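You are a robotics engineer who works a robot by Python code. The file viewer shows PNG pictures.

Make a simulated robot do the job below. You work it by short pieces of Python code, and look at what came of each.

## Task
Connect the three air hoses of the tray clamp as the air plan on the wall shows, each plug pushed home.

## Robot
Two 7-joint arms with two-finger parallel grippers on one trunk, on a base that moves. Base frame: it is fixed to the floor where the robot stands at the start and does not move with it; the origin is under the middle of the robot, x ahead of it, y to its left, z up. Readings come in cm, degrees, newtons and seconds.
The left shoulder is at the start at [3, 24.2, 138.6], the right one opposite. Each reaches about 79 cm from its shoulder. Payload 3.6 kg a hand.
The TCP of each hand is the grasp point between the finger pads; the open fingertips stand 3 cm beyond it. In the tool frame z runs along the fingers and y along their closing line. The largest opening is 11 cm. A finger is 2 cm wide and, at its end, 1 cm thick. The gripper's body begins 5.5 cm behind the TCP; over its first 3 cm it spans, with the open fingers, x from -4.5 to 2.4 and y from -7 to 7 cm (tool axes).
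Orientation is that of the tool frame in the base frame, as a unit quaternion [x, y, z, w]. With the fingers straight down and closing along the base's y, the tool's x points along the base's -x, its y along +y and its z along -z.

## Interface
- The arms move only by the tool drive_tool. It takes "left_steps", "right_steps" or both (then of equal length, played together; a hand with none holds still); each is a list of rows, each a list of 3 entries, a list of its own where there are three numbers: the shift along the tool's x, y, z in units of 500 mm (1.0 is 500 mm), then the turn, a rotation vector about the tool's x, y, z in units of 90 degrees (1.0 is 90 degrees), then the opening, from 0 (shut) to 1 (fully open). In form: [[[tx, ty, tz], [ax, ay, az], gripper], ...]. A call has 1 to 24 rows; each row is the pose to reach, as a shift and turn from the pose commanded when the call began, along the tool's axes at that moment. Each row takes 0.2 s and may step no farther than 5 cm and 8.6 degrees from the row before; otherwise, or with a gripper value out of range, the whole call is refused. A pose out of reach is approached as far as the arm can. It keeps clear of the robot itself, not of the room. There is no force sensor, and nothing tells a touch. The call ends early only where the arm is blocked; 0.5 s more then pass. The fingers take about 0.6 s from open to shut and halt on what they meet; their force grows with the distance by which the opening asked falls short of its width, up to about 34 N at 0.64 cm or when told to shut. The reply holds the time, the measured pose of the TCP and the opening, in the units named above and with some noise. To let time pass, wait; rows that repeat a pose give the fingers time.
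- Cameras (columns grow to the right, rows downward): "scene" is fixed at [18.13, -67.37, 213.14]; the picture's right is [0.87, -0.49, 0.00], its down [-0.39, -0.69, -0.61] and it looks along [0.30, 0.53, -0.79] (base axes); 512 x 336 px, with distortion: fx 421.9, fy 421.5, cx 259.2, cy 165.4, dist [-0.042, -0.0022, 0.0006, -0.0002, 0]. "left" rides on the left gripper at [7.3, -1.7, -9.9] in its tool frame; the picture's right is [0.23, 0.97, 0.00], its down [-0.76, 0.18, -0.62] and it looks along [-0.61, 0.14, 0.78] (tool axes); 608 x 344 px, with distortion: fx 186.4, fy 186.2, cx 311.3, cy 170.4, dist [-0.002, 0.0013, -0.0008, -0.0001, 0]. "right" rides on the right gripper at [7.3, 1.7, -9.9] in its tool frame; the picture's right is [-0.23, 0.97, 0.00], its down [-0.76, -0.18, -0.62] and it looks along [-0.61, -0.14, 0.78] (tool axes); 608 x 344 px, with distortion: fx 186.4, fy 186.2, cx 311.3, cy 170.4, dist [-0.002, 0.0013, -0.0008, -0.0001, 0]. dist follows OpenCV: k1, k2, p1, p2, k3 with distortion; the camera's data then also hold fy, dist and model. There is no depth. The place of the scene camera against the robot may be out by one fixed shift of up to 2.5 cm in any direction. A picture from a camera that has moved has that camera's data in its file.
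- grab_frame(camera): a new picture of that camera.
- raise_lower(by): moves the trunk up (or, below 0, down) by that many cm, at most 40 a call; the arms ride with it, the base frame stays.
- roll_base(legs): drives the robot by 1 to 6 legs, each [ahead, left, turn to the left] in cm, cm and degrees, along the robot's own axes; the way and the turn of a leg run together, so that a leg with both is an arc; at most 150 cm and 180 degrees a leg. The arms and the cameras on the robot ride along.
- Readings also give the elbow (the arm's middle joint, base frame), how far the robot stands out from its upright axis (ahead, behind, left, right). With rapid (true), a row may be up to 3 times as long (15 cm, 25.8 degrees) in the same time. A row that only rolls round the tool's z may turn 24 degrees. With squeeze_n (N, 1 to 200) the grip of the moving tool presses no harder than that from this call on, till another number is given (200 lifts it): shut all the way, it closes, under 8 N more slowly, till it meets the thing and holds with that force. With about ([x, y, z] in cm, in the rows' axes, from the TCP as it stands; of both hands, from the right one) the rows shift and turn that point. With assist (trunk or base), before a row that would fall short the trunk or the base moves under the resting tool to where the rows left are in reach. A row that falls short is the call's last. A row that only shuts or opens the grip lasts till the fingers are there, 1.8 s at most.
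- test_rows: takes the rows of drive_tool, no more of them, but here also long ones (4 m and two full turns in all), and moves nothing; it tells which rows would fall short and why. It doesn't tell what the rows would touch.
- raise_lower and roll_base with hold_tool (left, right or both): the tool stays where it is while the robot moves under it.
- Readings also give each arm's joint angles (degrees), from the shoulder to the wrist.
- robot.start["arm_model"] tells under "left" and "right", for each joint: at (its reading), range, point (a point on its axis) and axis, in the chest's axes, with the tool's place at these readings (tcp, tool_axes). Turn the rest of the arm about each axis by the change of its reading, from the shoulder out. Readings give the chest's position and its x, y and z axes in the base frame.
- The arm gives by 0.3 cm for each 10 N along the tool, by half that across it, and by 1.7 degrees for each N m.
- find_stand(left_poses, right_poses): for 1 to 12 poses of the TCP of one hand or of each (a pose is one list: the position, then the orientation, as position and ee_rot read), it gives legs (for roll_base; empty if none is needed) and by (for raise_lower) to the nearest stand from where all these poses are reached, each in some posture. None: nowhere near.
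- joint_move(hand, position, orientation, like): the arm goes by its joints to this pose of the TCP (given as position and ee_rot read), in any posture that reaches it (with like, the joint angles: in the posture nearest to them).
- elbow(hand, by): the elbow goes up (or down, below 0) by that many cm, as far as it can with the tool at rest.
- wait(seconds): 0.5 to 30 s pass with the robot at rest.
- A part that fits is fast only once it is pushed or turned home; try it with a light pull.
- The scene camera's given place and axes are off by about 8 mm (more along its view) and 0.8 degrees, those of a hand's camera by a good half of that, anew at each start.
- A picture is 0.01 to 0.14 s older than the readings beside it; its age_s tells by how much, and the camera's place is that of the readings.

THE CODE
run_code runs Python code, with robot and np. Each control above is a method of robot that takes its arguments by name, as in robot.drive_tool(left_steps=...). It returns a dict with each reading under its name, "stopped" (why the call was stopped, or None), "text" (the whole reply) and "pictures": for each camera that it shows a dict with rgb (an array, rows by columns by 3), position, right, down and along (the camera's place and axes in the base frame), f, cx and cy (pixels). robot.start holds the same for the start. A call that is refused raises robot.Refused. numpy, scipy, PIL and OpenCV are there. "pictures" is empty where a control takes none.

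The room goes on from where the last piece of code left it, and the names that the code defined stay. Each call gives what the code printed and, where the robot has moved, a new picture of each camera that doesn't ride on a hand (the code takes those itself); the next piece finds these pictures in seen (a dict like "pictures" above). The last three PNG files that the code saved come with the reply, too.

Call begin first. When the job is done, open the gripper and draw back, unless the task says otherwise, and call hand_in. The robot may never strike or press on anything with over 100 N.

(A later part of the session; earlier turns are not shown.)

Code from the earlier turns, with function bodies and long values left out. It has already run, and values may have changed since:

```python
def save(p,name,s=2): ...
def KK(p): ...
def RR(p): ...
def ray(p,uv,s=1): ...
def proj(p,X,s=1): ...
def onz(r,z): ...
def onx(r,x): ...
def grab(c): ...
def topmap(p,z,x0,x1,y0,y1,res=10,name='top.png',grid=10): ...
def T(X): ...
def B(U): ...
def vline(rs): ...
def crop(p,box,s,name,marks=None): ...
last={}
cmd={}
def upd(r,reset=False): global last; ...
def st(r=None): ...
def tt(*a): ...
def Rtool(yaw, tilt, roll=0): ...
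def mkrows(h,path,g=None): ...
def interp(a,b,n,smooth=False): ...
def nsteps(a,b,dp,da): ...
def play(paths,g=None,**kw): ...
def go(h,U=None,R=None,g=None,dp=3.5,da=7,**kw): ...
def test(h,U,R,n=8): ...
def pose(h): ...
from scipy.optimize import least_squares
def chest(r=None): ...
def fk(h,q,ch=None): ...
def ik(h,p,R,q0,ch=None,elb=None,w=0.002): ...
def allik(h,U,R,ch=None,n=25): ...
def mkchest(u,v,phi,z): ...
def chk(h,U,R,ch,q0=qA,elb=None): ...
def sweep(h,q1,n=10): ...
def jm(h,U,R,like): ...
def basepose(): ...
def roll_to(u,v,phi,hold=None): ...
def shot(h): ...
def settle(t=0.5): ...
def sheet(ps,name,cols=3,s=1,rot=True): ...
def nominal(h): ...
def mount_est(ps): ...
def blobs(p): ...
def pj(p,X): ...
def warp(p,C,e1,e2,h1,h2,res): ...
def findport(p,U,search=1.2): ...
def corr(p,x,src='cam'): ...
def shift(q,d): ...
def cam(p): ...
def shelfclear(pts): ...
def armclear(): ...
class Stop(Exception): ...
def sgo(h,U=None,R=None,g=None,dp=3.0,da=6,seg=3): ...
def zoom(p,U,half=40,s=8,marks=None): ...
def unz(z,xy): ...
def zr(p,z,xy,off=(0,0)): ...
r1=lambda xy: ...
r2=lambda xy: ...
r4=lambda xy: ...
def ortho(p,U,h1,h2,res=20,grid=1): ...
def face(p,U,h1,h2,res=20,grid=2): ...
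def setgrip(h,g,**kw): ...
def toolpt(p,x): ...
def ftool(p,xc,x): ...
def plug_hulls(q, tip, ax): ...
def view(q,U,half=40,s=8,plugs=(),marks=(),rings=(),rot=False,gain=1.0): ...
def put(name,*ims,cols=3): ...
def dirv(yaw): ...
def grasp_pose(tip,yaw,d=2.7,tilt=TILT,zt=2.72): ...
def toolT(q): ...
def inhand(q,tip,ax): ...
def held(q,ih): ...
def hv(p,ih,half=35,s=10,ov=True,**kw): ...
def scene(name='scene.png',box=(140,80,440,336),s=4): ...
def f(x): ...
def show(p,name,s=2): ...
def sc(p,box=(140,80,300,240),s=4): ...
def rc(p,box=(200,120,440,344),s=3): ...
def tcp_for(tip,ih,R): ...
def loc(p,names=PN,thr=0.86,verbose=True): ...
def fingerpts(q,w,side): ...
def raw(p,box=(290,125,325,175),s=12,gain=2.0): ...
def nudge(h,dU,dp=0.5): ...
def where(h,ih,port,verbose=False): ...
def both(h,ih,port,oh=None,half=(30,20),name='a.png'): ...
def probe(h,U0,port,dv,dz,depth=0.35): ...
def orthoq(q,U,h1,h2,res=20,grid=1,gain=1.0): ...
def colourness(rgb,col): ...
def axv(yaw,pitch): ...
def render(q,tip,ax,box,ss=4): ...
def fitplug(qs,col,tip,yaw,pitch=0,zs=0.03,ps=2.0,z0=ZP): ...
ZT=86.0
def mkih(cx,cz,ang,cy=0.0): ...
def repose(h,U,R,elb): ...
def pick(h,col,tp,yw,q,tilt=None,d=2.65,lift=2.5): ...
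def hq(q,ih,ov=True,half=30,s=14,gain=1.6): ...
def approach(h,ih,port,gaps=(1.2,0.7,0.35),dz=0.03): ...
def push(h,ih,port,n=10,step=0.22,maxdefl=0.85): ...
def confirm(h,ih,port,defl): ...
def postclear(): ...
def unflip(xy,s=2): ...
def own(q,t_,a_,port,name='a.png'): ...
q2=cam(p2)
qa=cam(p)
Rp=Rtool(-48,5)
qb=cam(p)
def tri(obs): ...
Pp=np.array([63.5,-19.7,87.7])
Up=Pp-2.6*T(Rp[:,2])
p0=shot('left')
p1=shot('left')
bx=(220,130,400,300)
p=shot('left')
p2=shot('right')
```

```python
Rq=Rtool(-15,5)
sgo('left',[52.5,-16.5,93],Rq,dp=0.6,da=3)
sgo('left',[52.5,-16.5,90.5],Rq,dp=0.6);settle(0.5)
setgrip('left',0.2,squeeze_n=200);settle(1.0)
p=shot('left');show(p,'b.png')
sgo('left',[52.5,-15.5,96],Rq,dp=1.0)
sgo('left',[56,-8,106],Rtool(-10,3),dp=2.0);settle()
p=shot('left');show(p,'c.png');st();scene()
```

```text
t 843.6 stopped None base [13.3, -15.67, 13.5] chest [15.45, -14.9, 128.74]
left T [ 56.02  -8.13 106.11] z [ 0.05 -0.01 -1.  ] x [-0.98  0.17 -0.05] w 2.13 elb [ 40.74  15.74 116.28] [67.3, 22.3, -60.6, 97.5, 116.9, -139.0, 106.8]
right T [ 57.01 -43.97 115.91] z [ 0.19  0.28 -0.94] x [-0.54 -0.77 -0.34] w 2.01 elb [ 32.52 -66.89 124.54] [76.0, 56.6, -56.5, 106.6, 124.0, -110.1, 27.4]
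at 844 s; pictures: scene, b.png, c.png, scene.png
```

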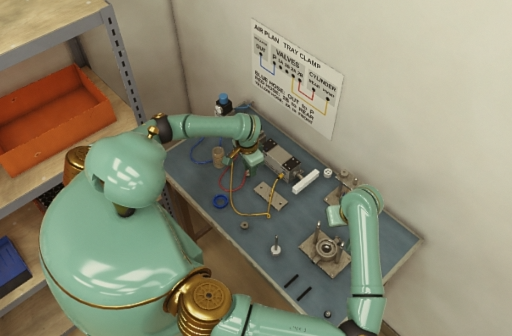

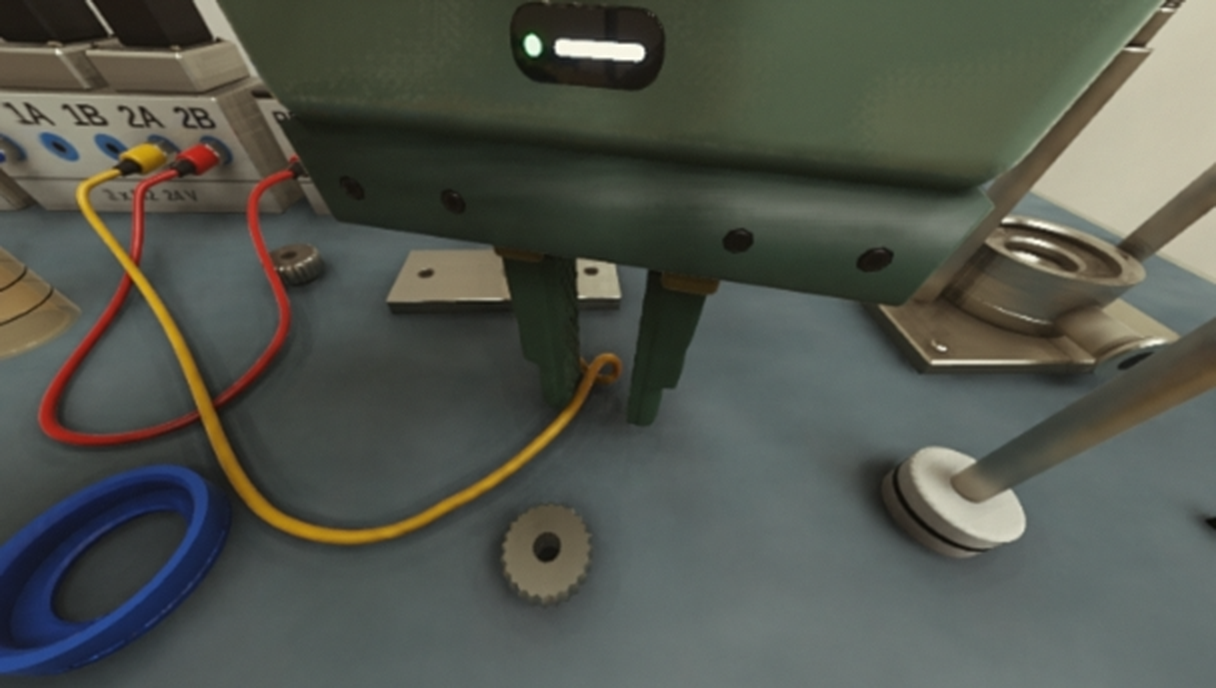

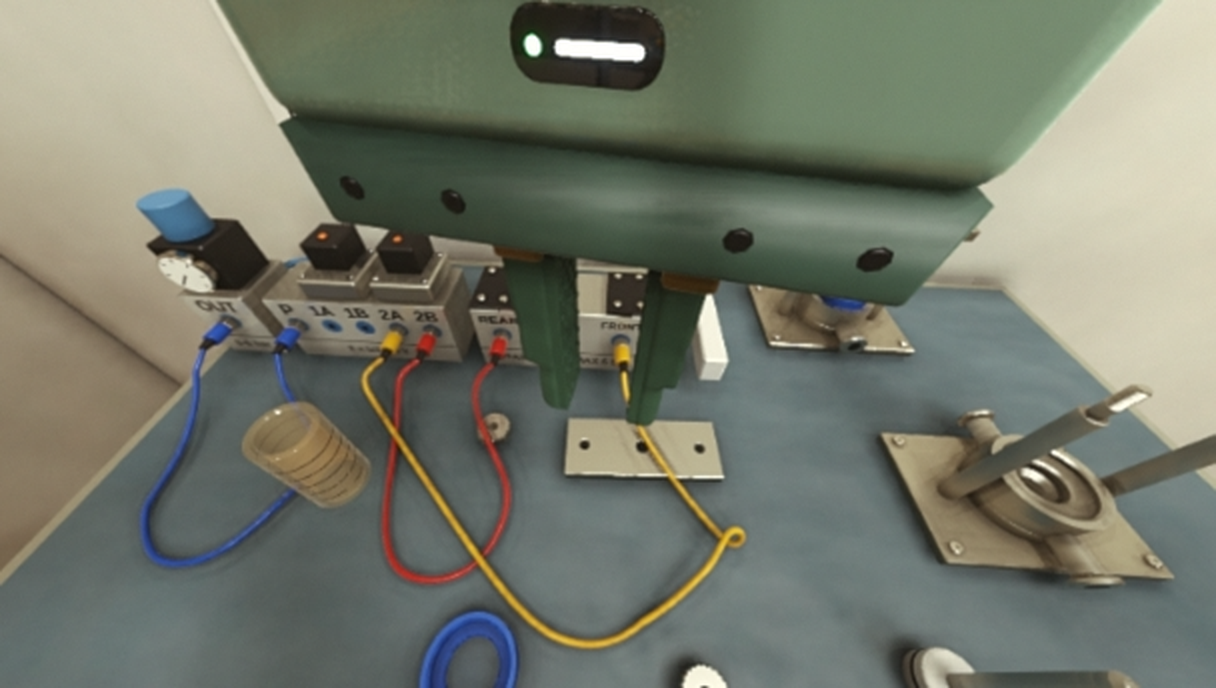

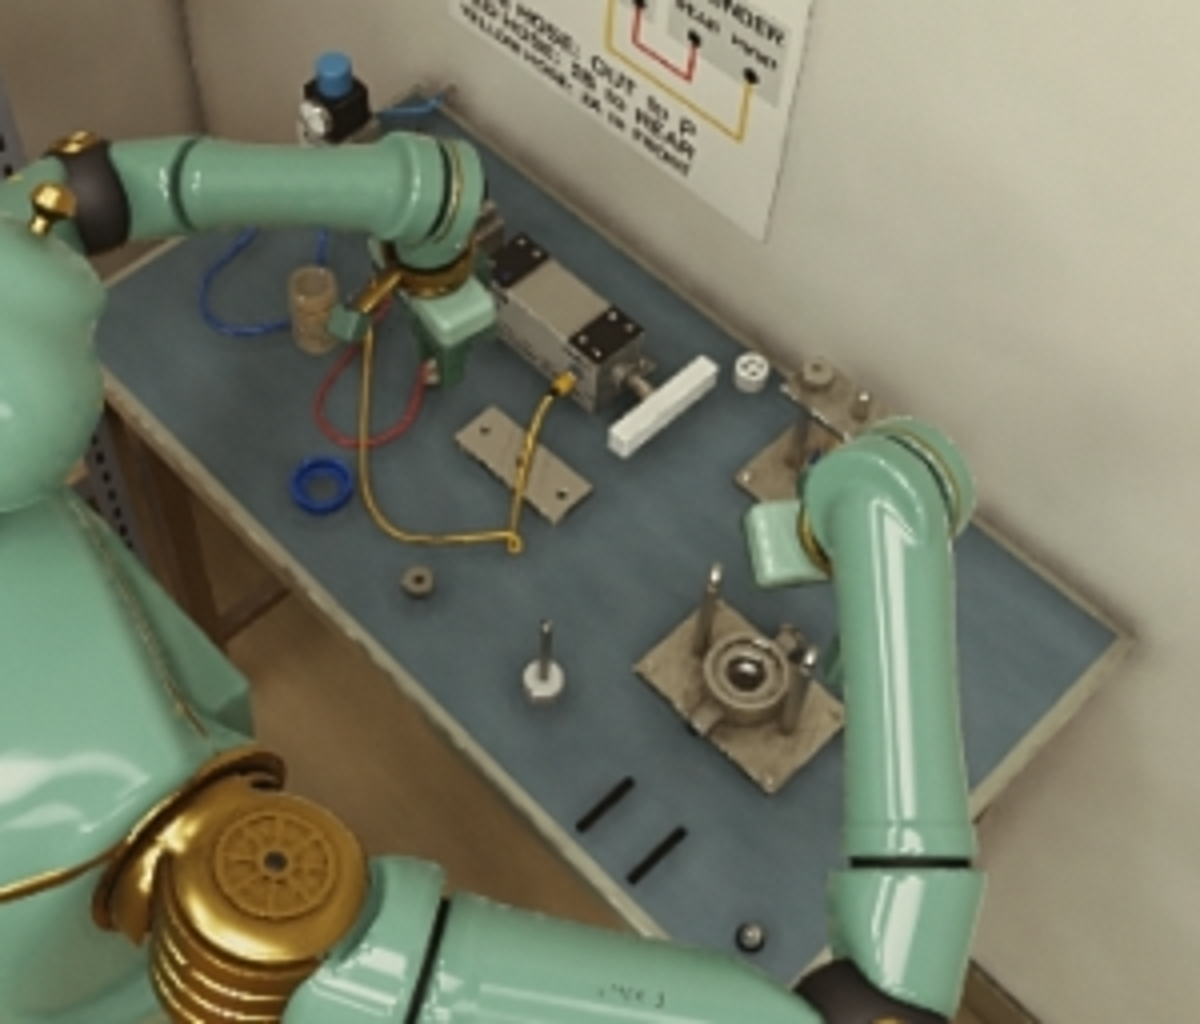

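```python
C=np.array([54.5,-17.8,86.8])
Q=[]
for U_,R_ in (([58.5,-17.5,95.5],Rtool(-10,0)),([55,-21,96.5],Rtool(-80,5))):
    sgo('left',U_,R_,dp=2.0);settle();Q.append(cam(shot('left')))
st()
put('a.png',*[view(q_,C,36,11,gain=1.3) for q_ in Q],*[orthoq(q_,C,4,4,res=99,grid=1,gain=1.3) for q_ in Q],cols=2)
```

```text
t 851.2 stopped None base [13.3, -15.67, 13.5] chest [15.45, -14.91, 128.76]
left T [ 55.05 -21.    96.61] z [ 0.02 -0.08 -1.  ] x [-0.17  0.98 -0.09] w 2.13 elb [ 39.12   4.54 110.52] [56.4, 1.6, -61.1, 78.6, 90.2, -123.0, 24.1]
right T [ 57.   -43.98 115.91] z [ 0.19  0.28 -0.94] x [-0.54 -0.77 -0.34] w 2.01 elb [ 32.52 -66.89 124.54] [76.0, 56.6, -56.5, 106.6, 124.0, -110.1, 27.4]
at 851 s; pictures: scene, a.png
```

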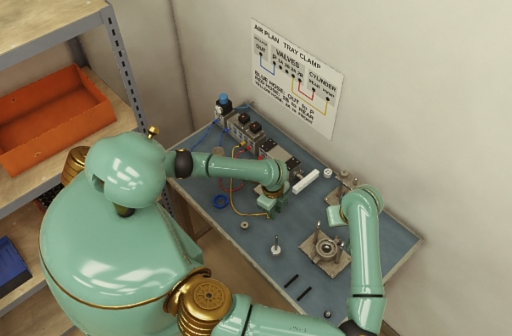

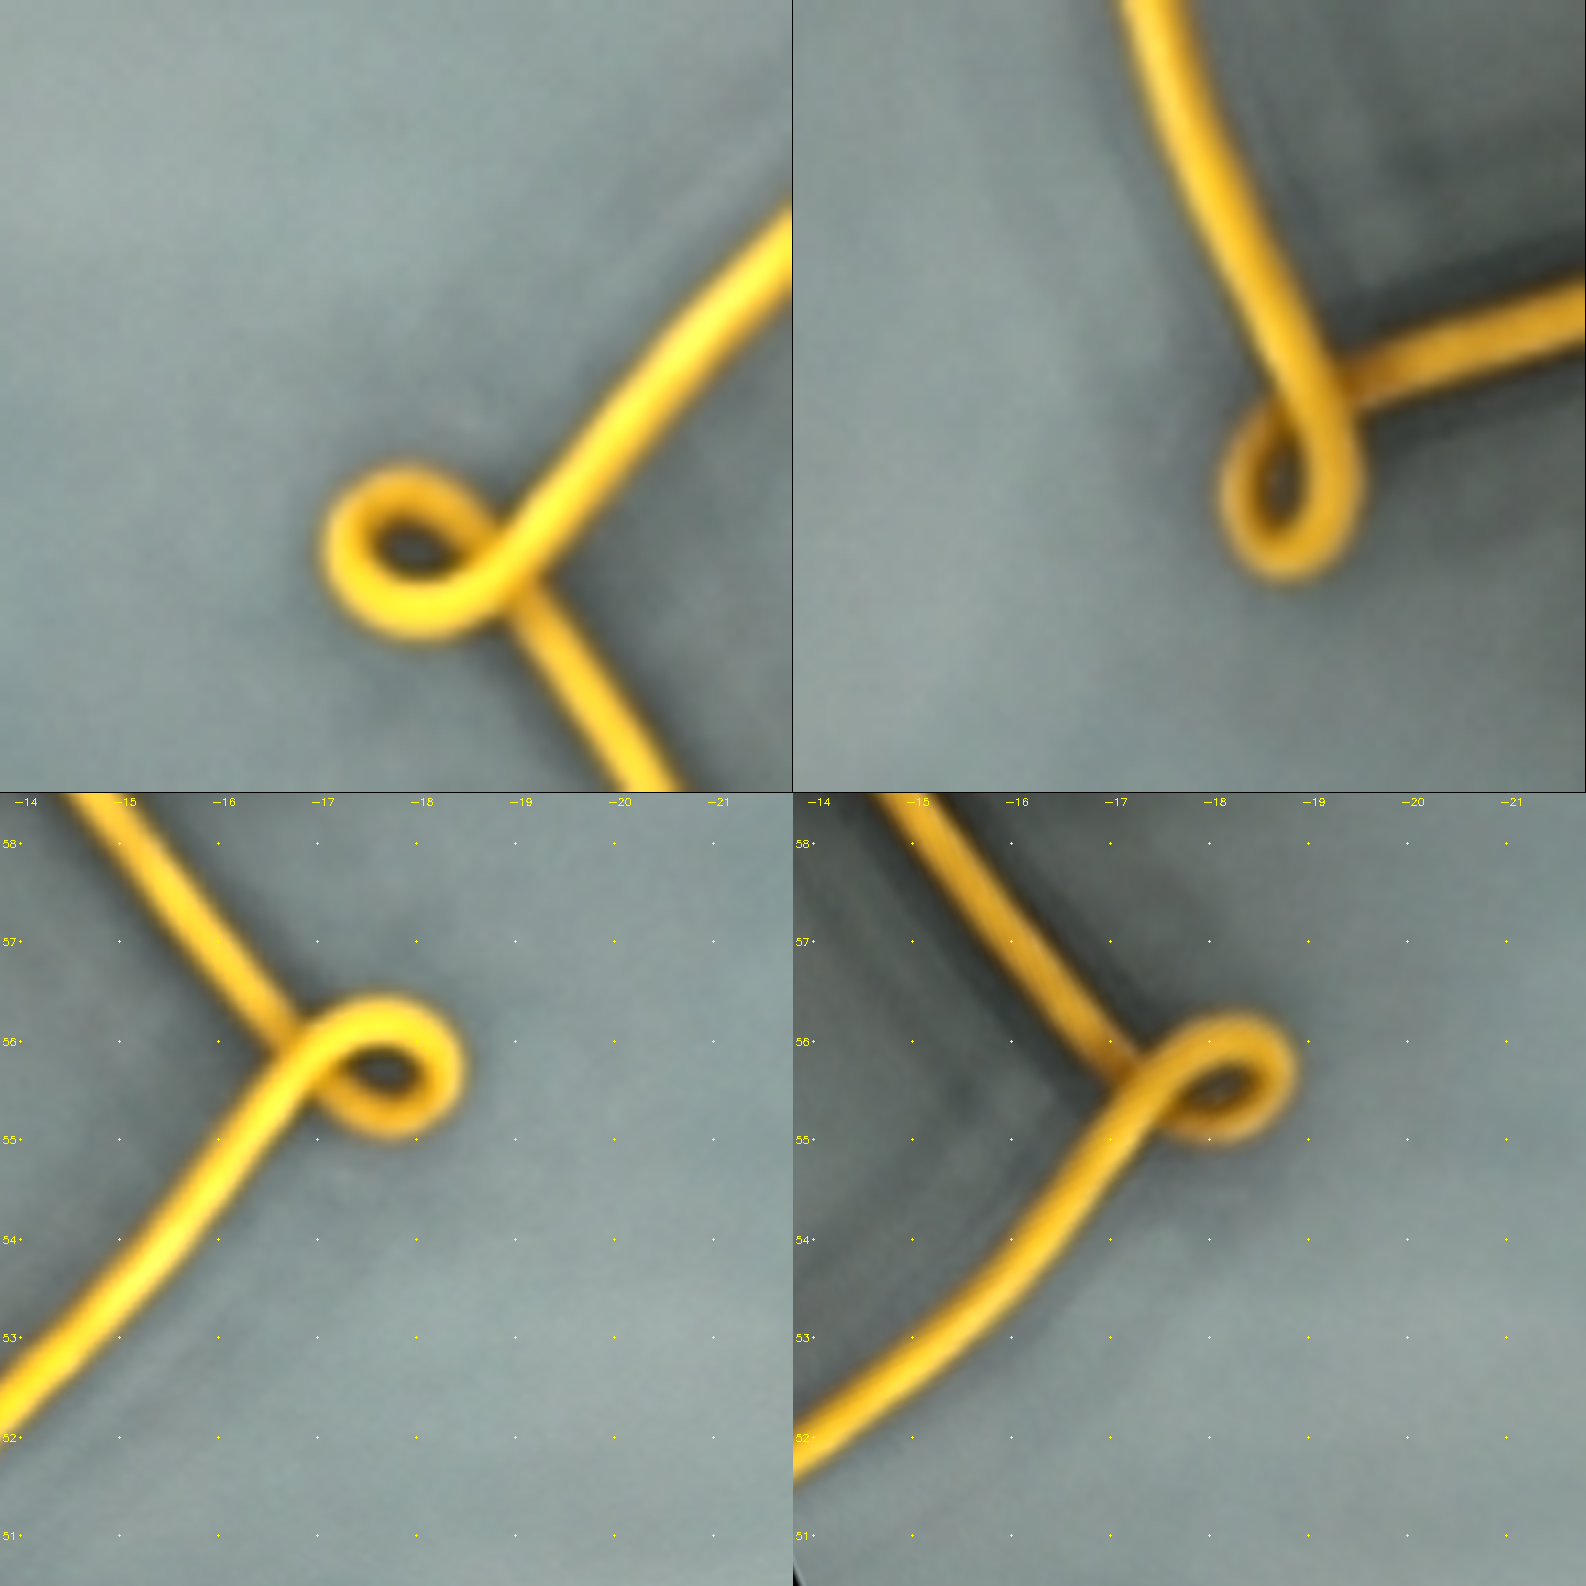

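```python
Rk=Rtool(-90,-5)
Pk=np.array([55.6,-18.65,86.65]);Uk=Pk-2.6*T(Rk[:,2]);print(Uk)
test('left',Uk,Rk)
sgo('left',Uk+[0,0,2.5],Rk,g=0.21,dp=1.2);settle();qk=cam(shot('left'));off=T(cmd['left'][0])-toolT(qk)[0];print(off)
sgo('left',Uk+[off[0],off[1],0.05],Rk,dp=0.5);settle();k0=cam(shot('left'));print(toolT(k0)[0])
put('a.png',view(qk,C,50,8,gain=1.5),view(k0,C,50,8,gain=1.5));st()
```

```text
[ 55.6  -18.88  89.24]
every row is in reach
[ 0.05 -0.07 -0.07]
[ 55.59 -18.94  89.23]
t 856.2 stopped None base [13.3, -15.67, 13.5] chest [15.44, -14.91, 128.77]
left T [ 55.69 -19.01  89.39] z [-0.01  0.09 -1.  ] x [-0.    1.    0.09] w 2.26 elb [ 37.87   2.48 109.81] [54.1, -2.2, -65.2, 64.2, 80.4, -118.4, 6.3]
right T [ 57.01 -43.98 115.91] z [ 0.19  0.28 -0.94] x [-0.54 -0.77 -0.34] w 2.01 elb [ 32.52 -66.89 124.54] [76.0, 56.6, -56.5, 106.6, 123.9, -110.1, 27.4]
at 856 s; pictures: scene, a.png
```

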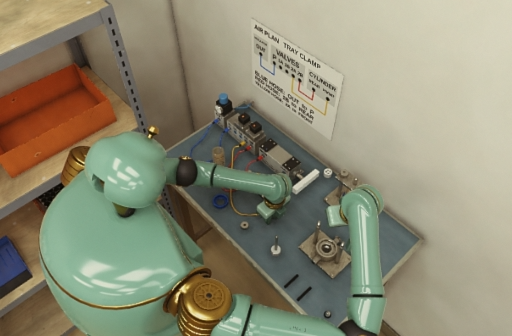

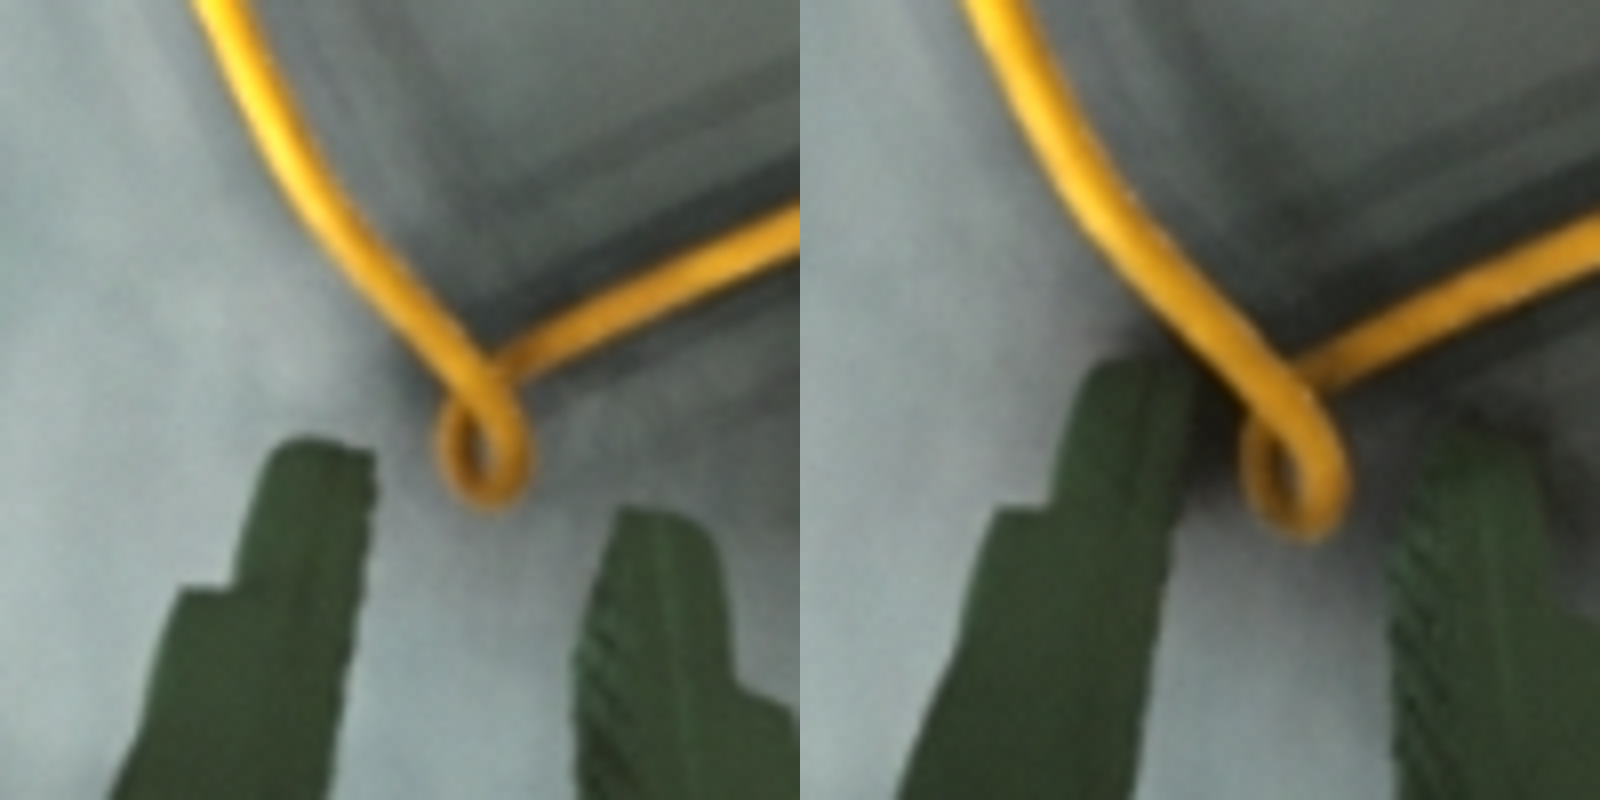

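```python
setgrip('left',0.0,squeeze_n=5);settle();k1=cam(shot('left'));print(last['left_grip_width'])
sgo('left',[57,-17.5,92.5],Rk,dp=0.5);settle();k2=cam(shot('left'));print(last['left_grip_width'])
def tipv(q_,h=50,s=8):
    U_,R_=toolT(q_);return view(q_,T(q_['tool'][0]+2.5*q_['tool'][1][:,2]),h,s,gain=1.6)
put('a.png',tipv(k1),tipv(k2));st()
```

```text
0.37
0.37
t 861.3 stopped None base [13.3, -15.67, 13.5] chest [15.45, -14.91, 128.77]
left T [ 57.03 -17.46  92.59] z [-0.    0.09 -1.  ] x [-0.    1.    0.09] w 0.37 elb [ 38.97   3.5  110.84] [56.7, 0.1, -63.2, 67.6, 86.0, -124.1, 8.9]
right T [ 57.01 -43.98 115.91] z [ 0.19  0.28 -0.94] x [-0.54 -0.77 -0.34] w 2.01 elb [ 32.52 -66.89 124.54] [76.0, 56.6, -56.5, 106.6, 123.9, -110.1, 27.4]
at 861 s; pictures: scene, a.png
```

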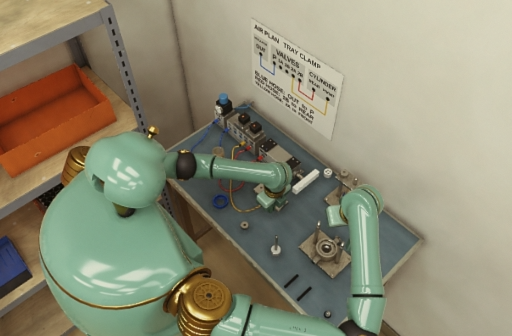

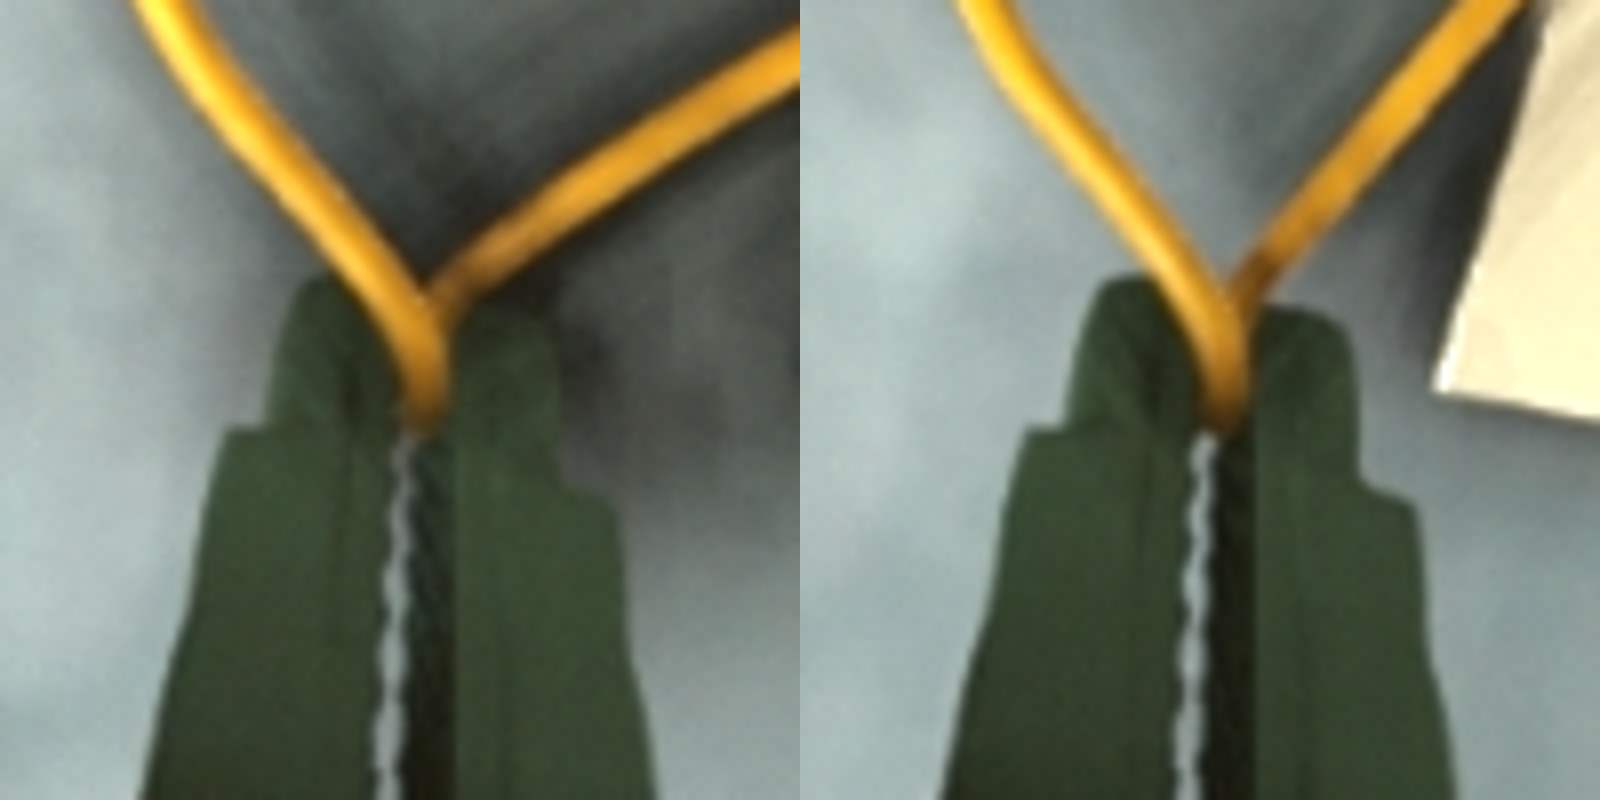

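```python
test('left',[60,-14,98],Rtool(-90,28))
sgo('left',[60,-14,98],Rtool(-90,28),dp=0.6,da=3);settle();k1=cam(shot('left'))
test('left',[59,-14,98],Rtool(10,25))
sgo('left',[59.5,-14,98],Rtool(-40,28),dp=0.6,da=4)
sgo('left',[58.5,-14.3,98],Rtool(10,25),dp=0.6,da=4);settle();k2=cam(shot('left'));r2=cam(shot('right'));print(last['left_grip_width'])
put('a.png',tipv(k1,80,5),tipv(k2,80,5),view(r2,[59,-14,93],40,10,gain=1.6),cols=3);show(k2,'b.png');st()
```

```text
every row is in reach
every row is in reach
0.37
t 875.7 stopped None base [13.3, -15.67, 13.5] chest [15.45, -15.03, 128.76]
left T [ 58.5  -14.29  98.16] z [ 0.42  0.07 -0.91] x [-0.89 -0.15 -0.42] w 0.37 elb [ 31.95   3.34 103.74] [36.7, -1.6, -41.0, 94.7, 48.8, -131.4, 97.8]
right T [ 56.89 -43.95 116.01] z [ 0.19  0.28 -0.94] x [-0.54 -0.77 -0.34] w 2.01 elb [ 32.52 -66.89 124.54] [75.9, 56.6, -56.5, 106.6, 123.9, -110.1, 27.4]
at 876 s; pictures: scene, b.png
```

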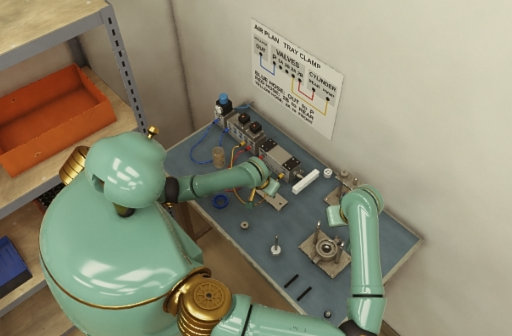

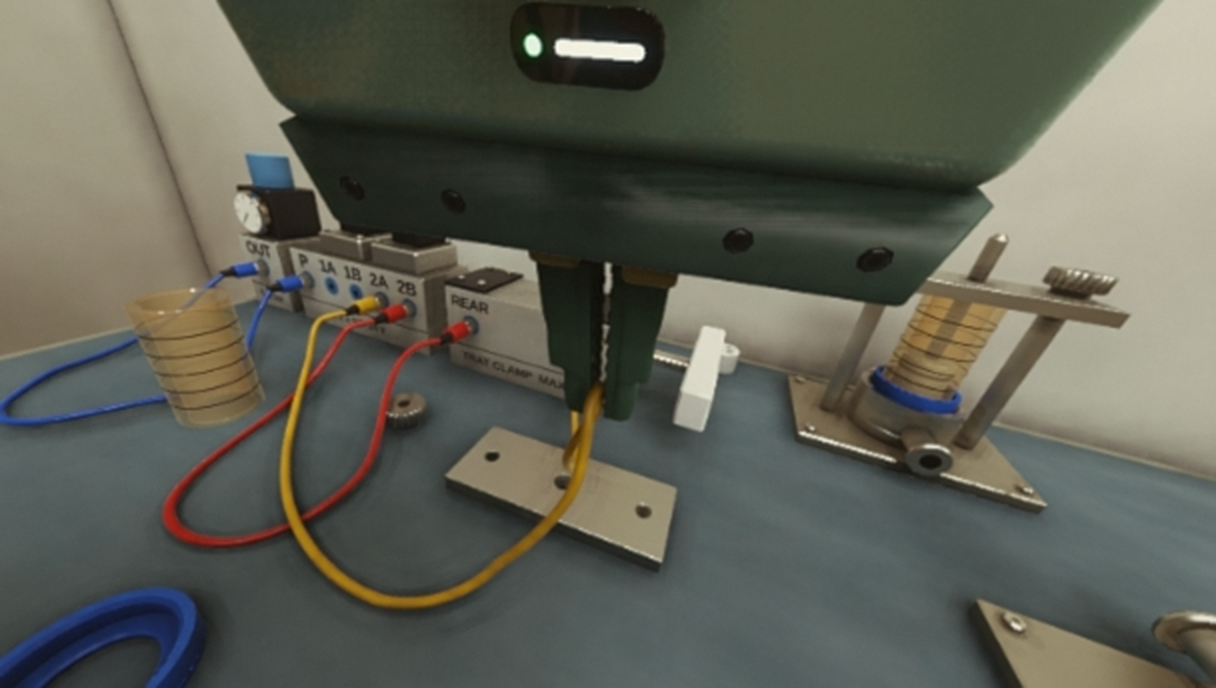

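```python
put('a.png',tipv(k2,70,5),view(r2,[60,-14,92],35,10,gain=1.6))
```

```text
at 876 s; pictures: a.png
```

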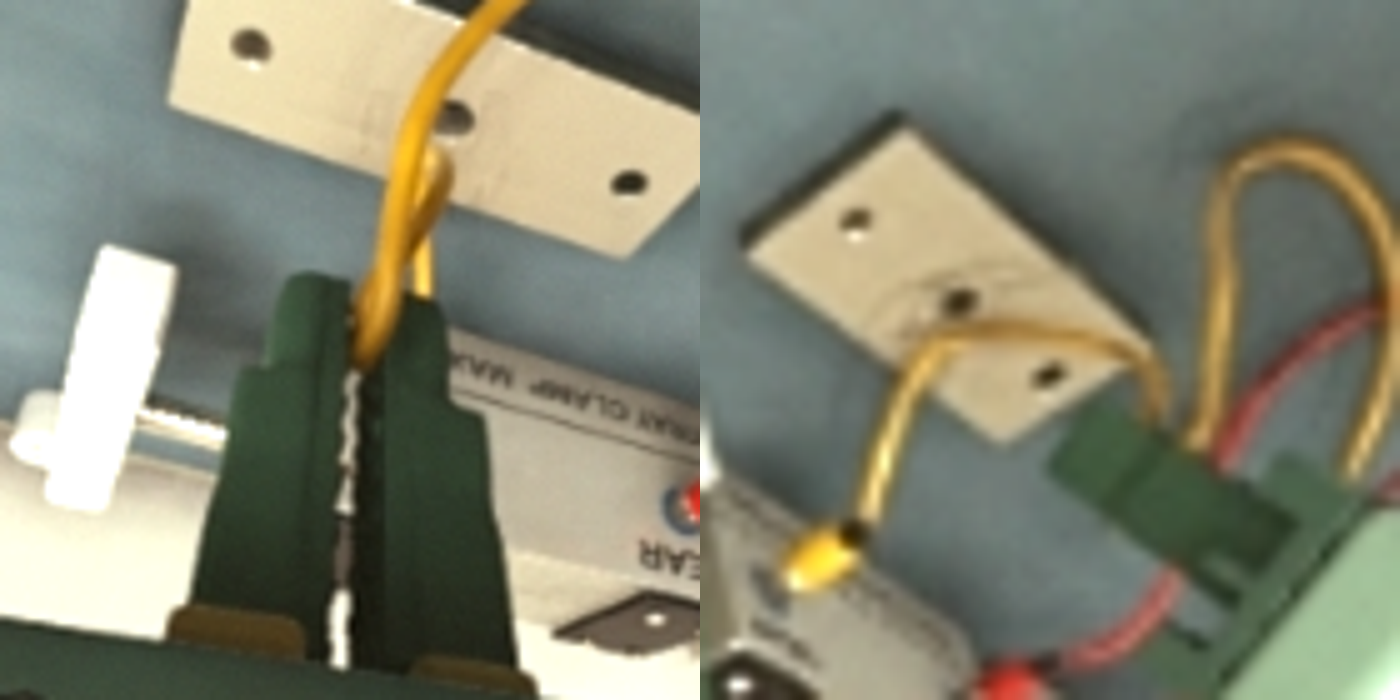

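```python
Rq=Rtool(15,15)
sgo('left',[54.5,-14.5,94],Rq,dp=0.6,da=3)
sgo('left',[52.8,-14.5,90.5],Rq,dp=0.5,da=3);settle(0.5)
k1=cam(shot('left'))
setgrip('left',0.2,squeeze_n=200);settle(1.0);k2=cam(shot('left'))
sgo('left',[52.8,-14.5,96],Rq,dp=1.0)
sgo('left',[55,-10,102],Rtool(-10,3),dp=2.0);settle()
p=shot('left');show(p,'c.png');st()
put('a.png',tipv(k1,70,5),tipv(k2,70,5));scene()
```

```text
t 889.7 stopped None base [13.3, -15.67, 13.5] chest [15.43, -14.94, 128.75]
left T [ 55.14  -9.92 102.04] z [ 0.05 -0.01 -1.  ] x [-0.98  0.17 -0.06] w 2.16 elb [ 40.22  14.74 114.44] [63.2, 20.6, -63.5, 97.1, 107.3, -131.3, 102.6]
right T [ 56.92 -43.99 115.87] z [ 0.19  0.28 -0.94] x [-0.54 -0.77 -0.34] w 2.01 elb [ 32.52 -66.89 124.54] [76.0, 56.6, -56.5, 106.6, 124.0, -110.1, 27.4]
at 890 s; pictures: scene, c.png, a.png, scene.png
```

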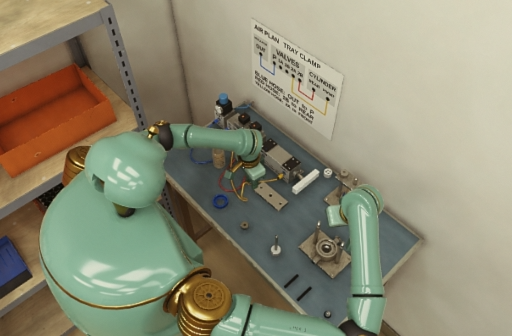

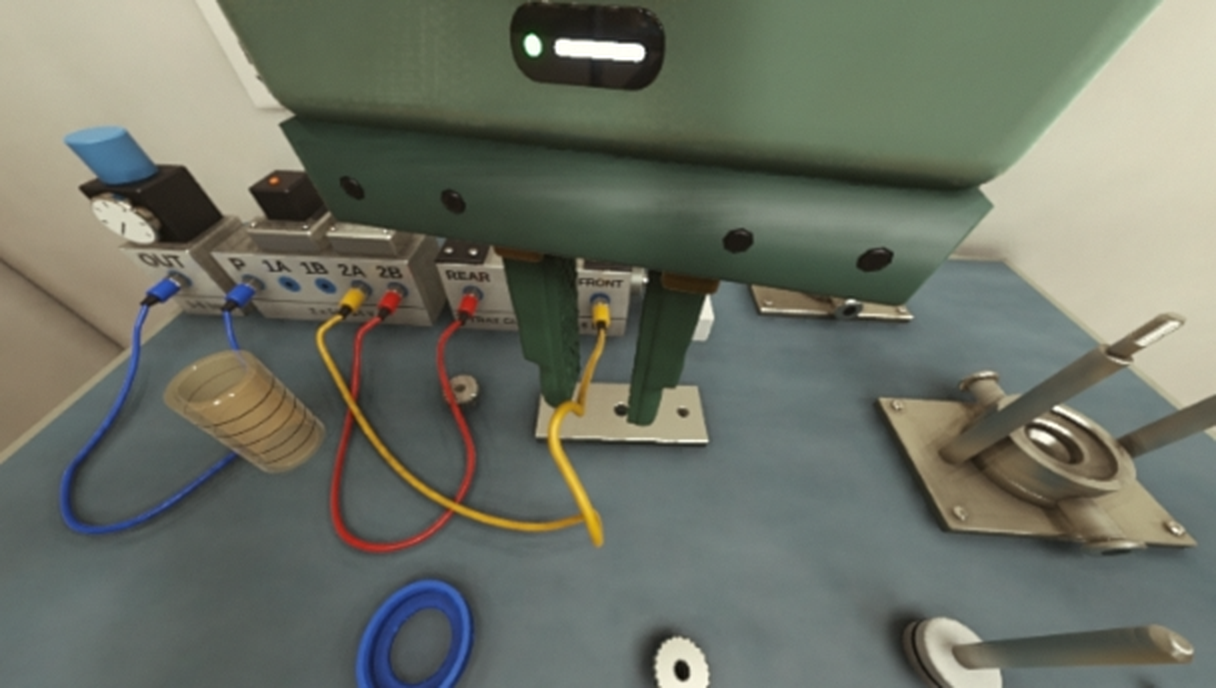

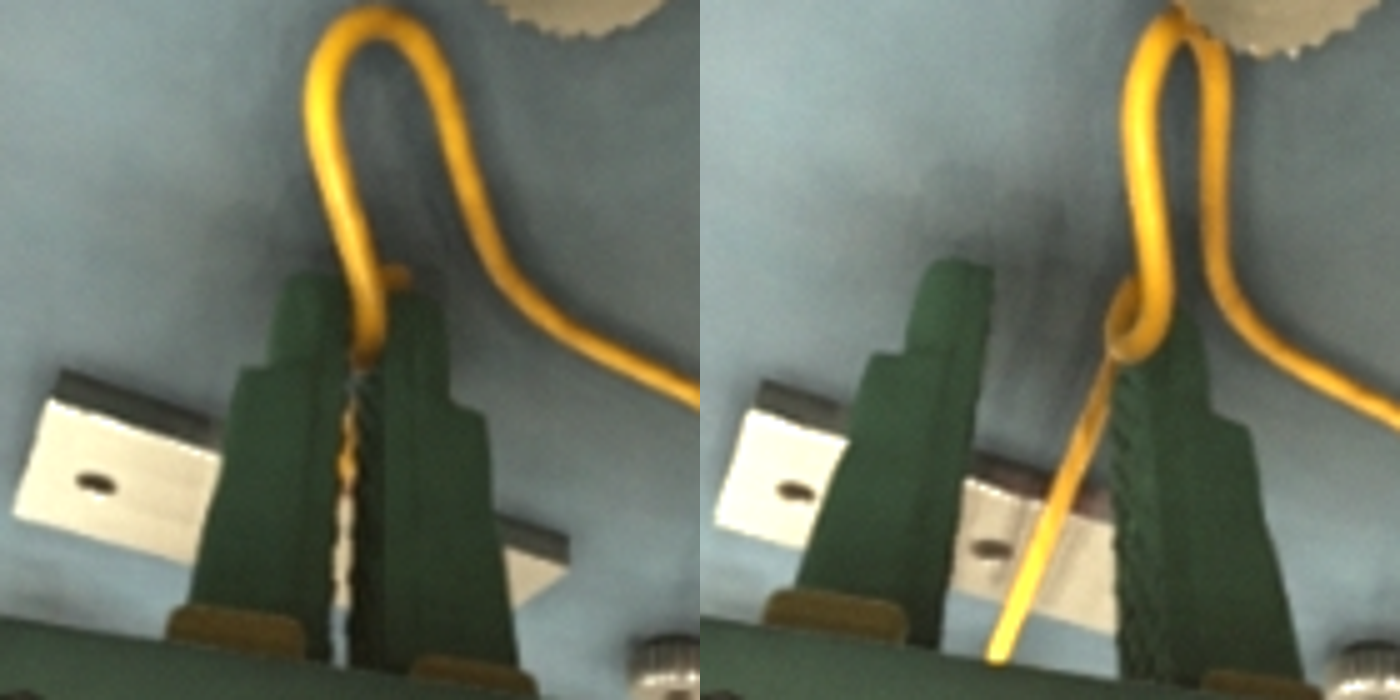

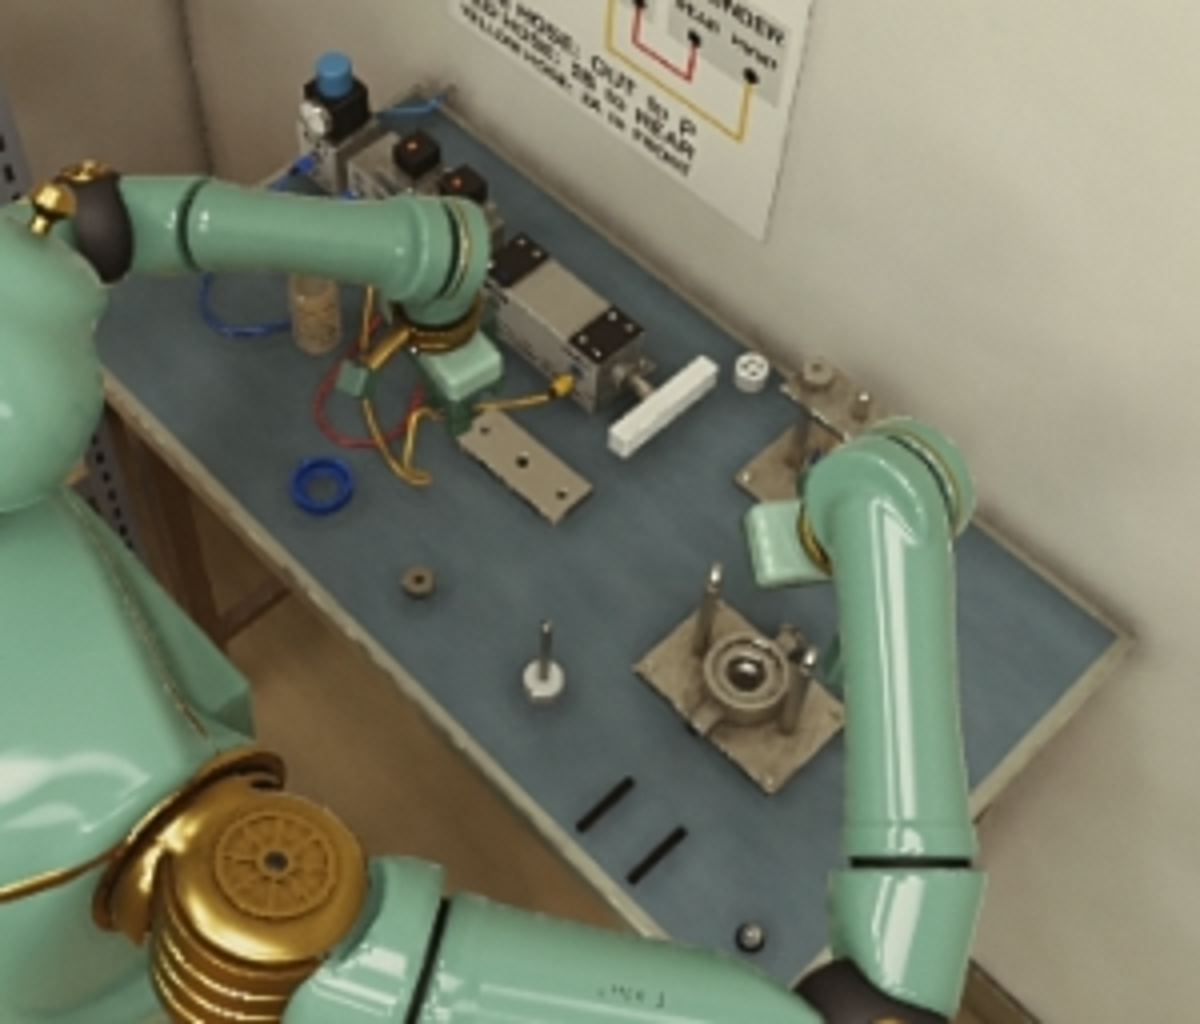

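```python
sgo('left',[57,-11,97],Rtool(-10,3),dp=1.0);settle()
k1=cam(shot('left'));r2=cam(shot('right'))
setgrip('left',0.45);settle();k2=cam(shot('left'))
put('a.png',tipv(k1,50,8),tipv(k2,50,8));put('b.png',view(r2,[58,-11,92],35,12,gain=1.6));st()
```

```text
t 893.3 stopped None base [13.3, -15.67, 13.5] chest [15.43, -14.95, 128.71]
left T [ 57.05 -10.98  97.14] z [ 0.05 -0.01 -1.  ] x [-0.98  0.17 -0.05] w 4.98 elb [ 39.25  12.12 111.5 ] [57.6, 15.5, -61.0, 87.1, 95.3, -126.0, 92.0]
right T [ 56.92 -43.99 115.88] z [ 0.19  0.28 -0.94] x [-0.54 -0.77 -0.34] w 2.01 elb [ 32.52 -66.89 124.54] [76.1, 56.6, -56.5, 106.6, 124.0, -110.2, 27.5]
at 893 s; pictures: scene, a.png, b.png
```

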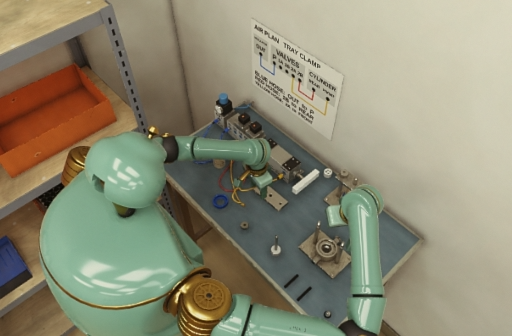

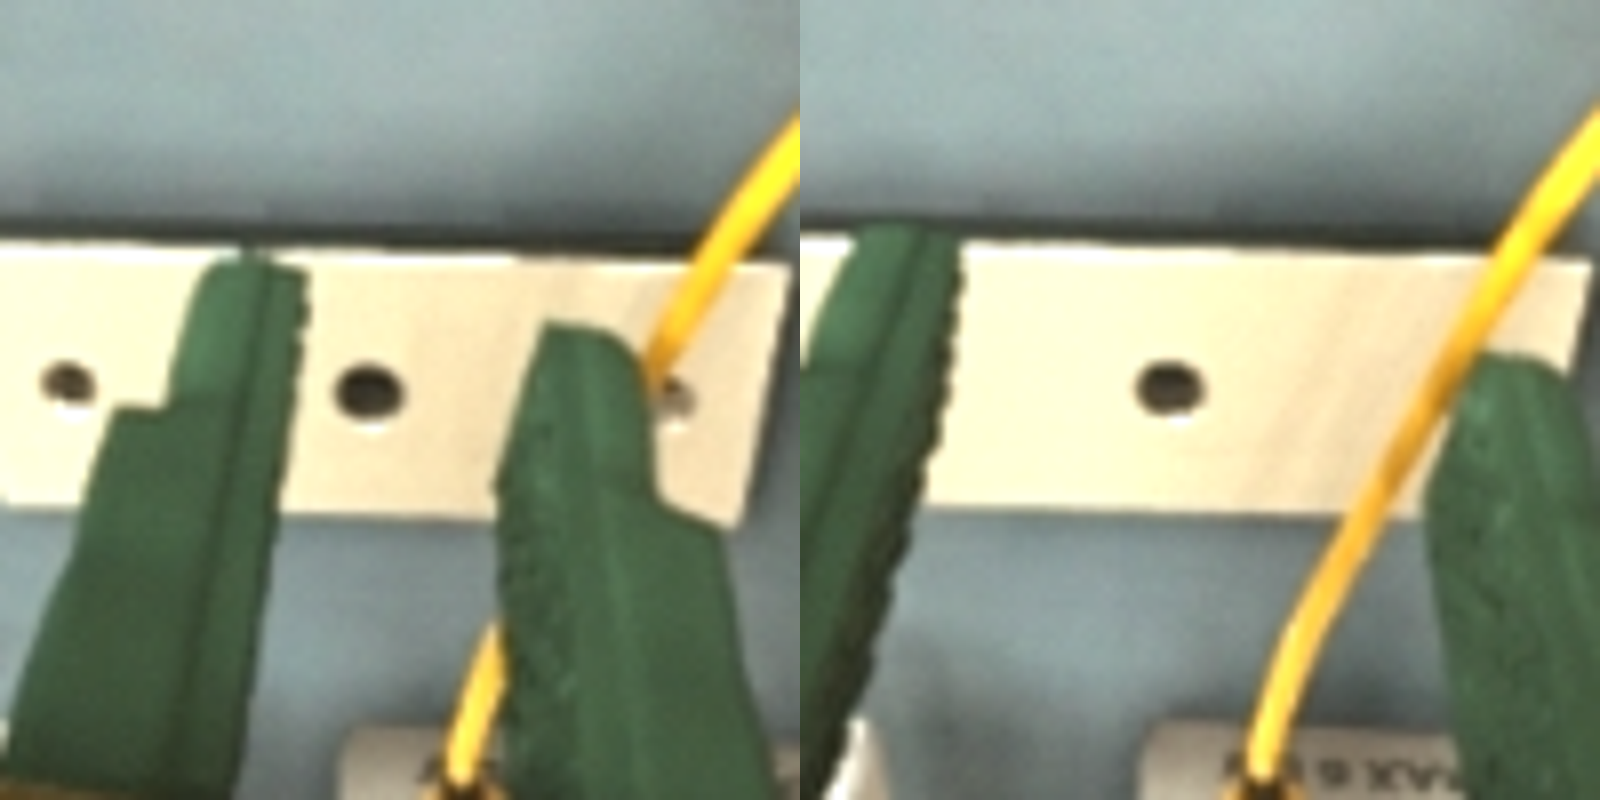

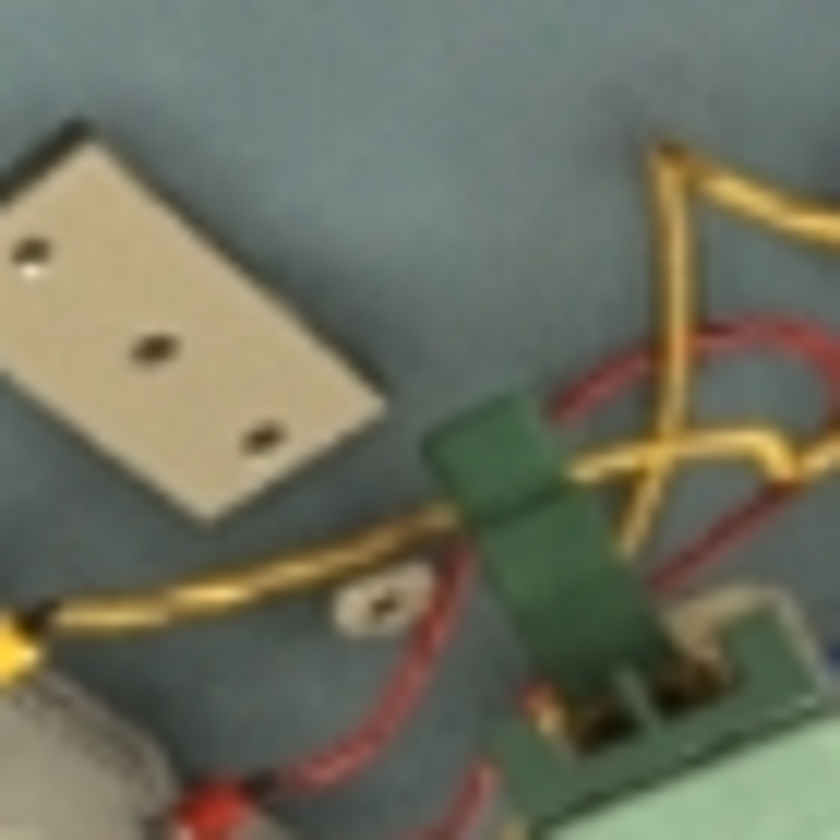

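```python
show(k2,'a.png');show(shot('right'),'b.png');scene('scene.png',(200,130,320,240),9)
```

```text
at 893 s; pictures: a.png, b.png, scene.png
```

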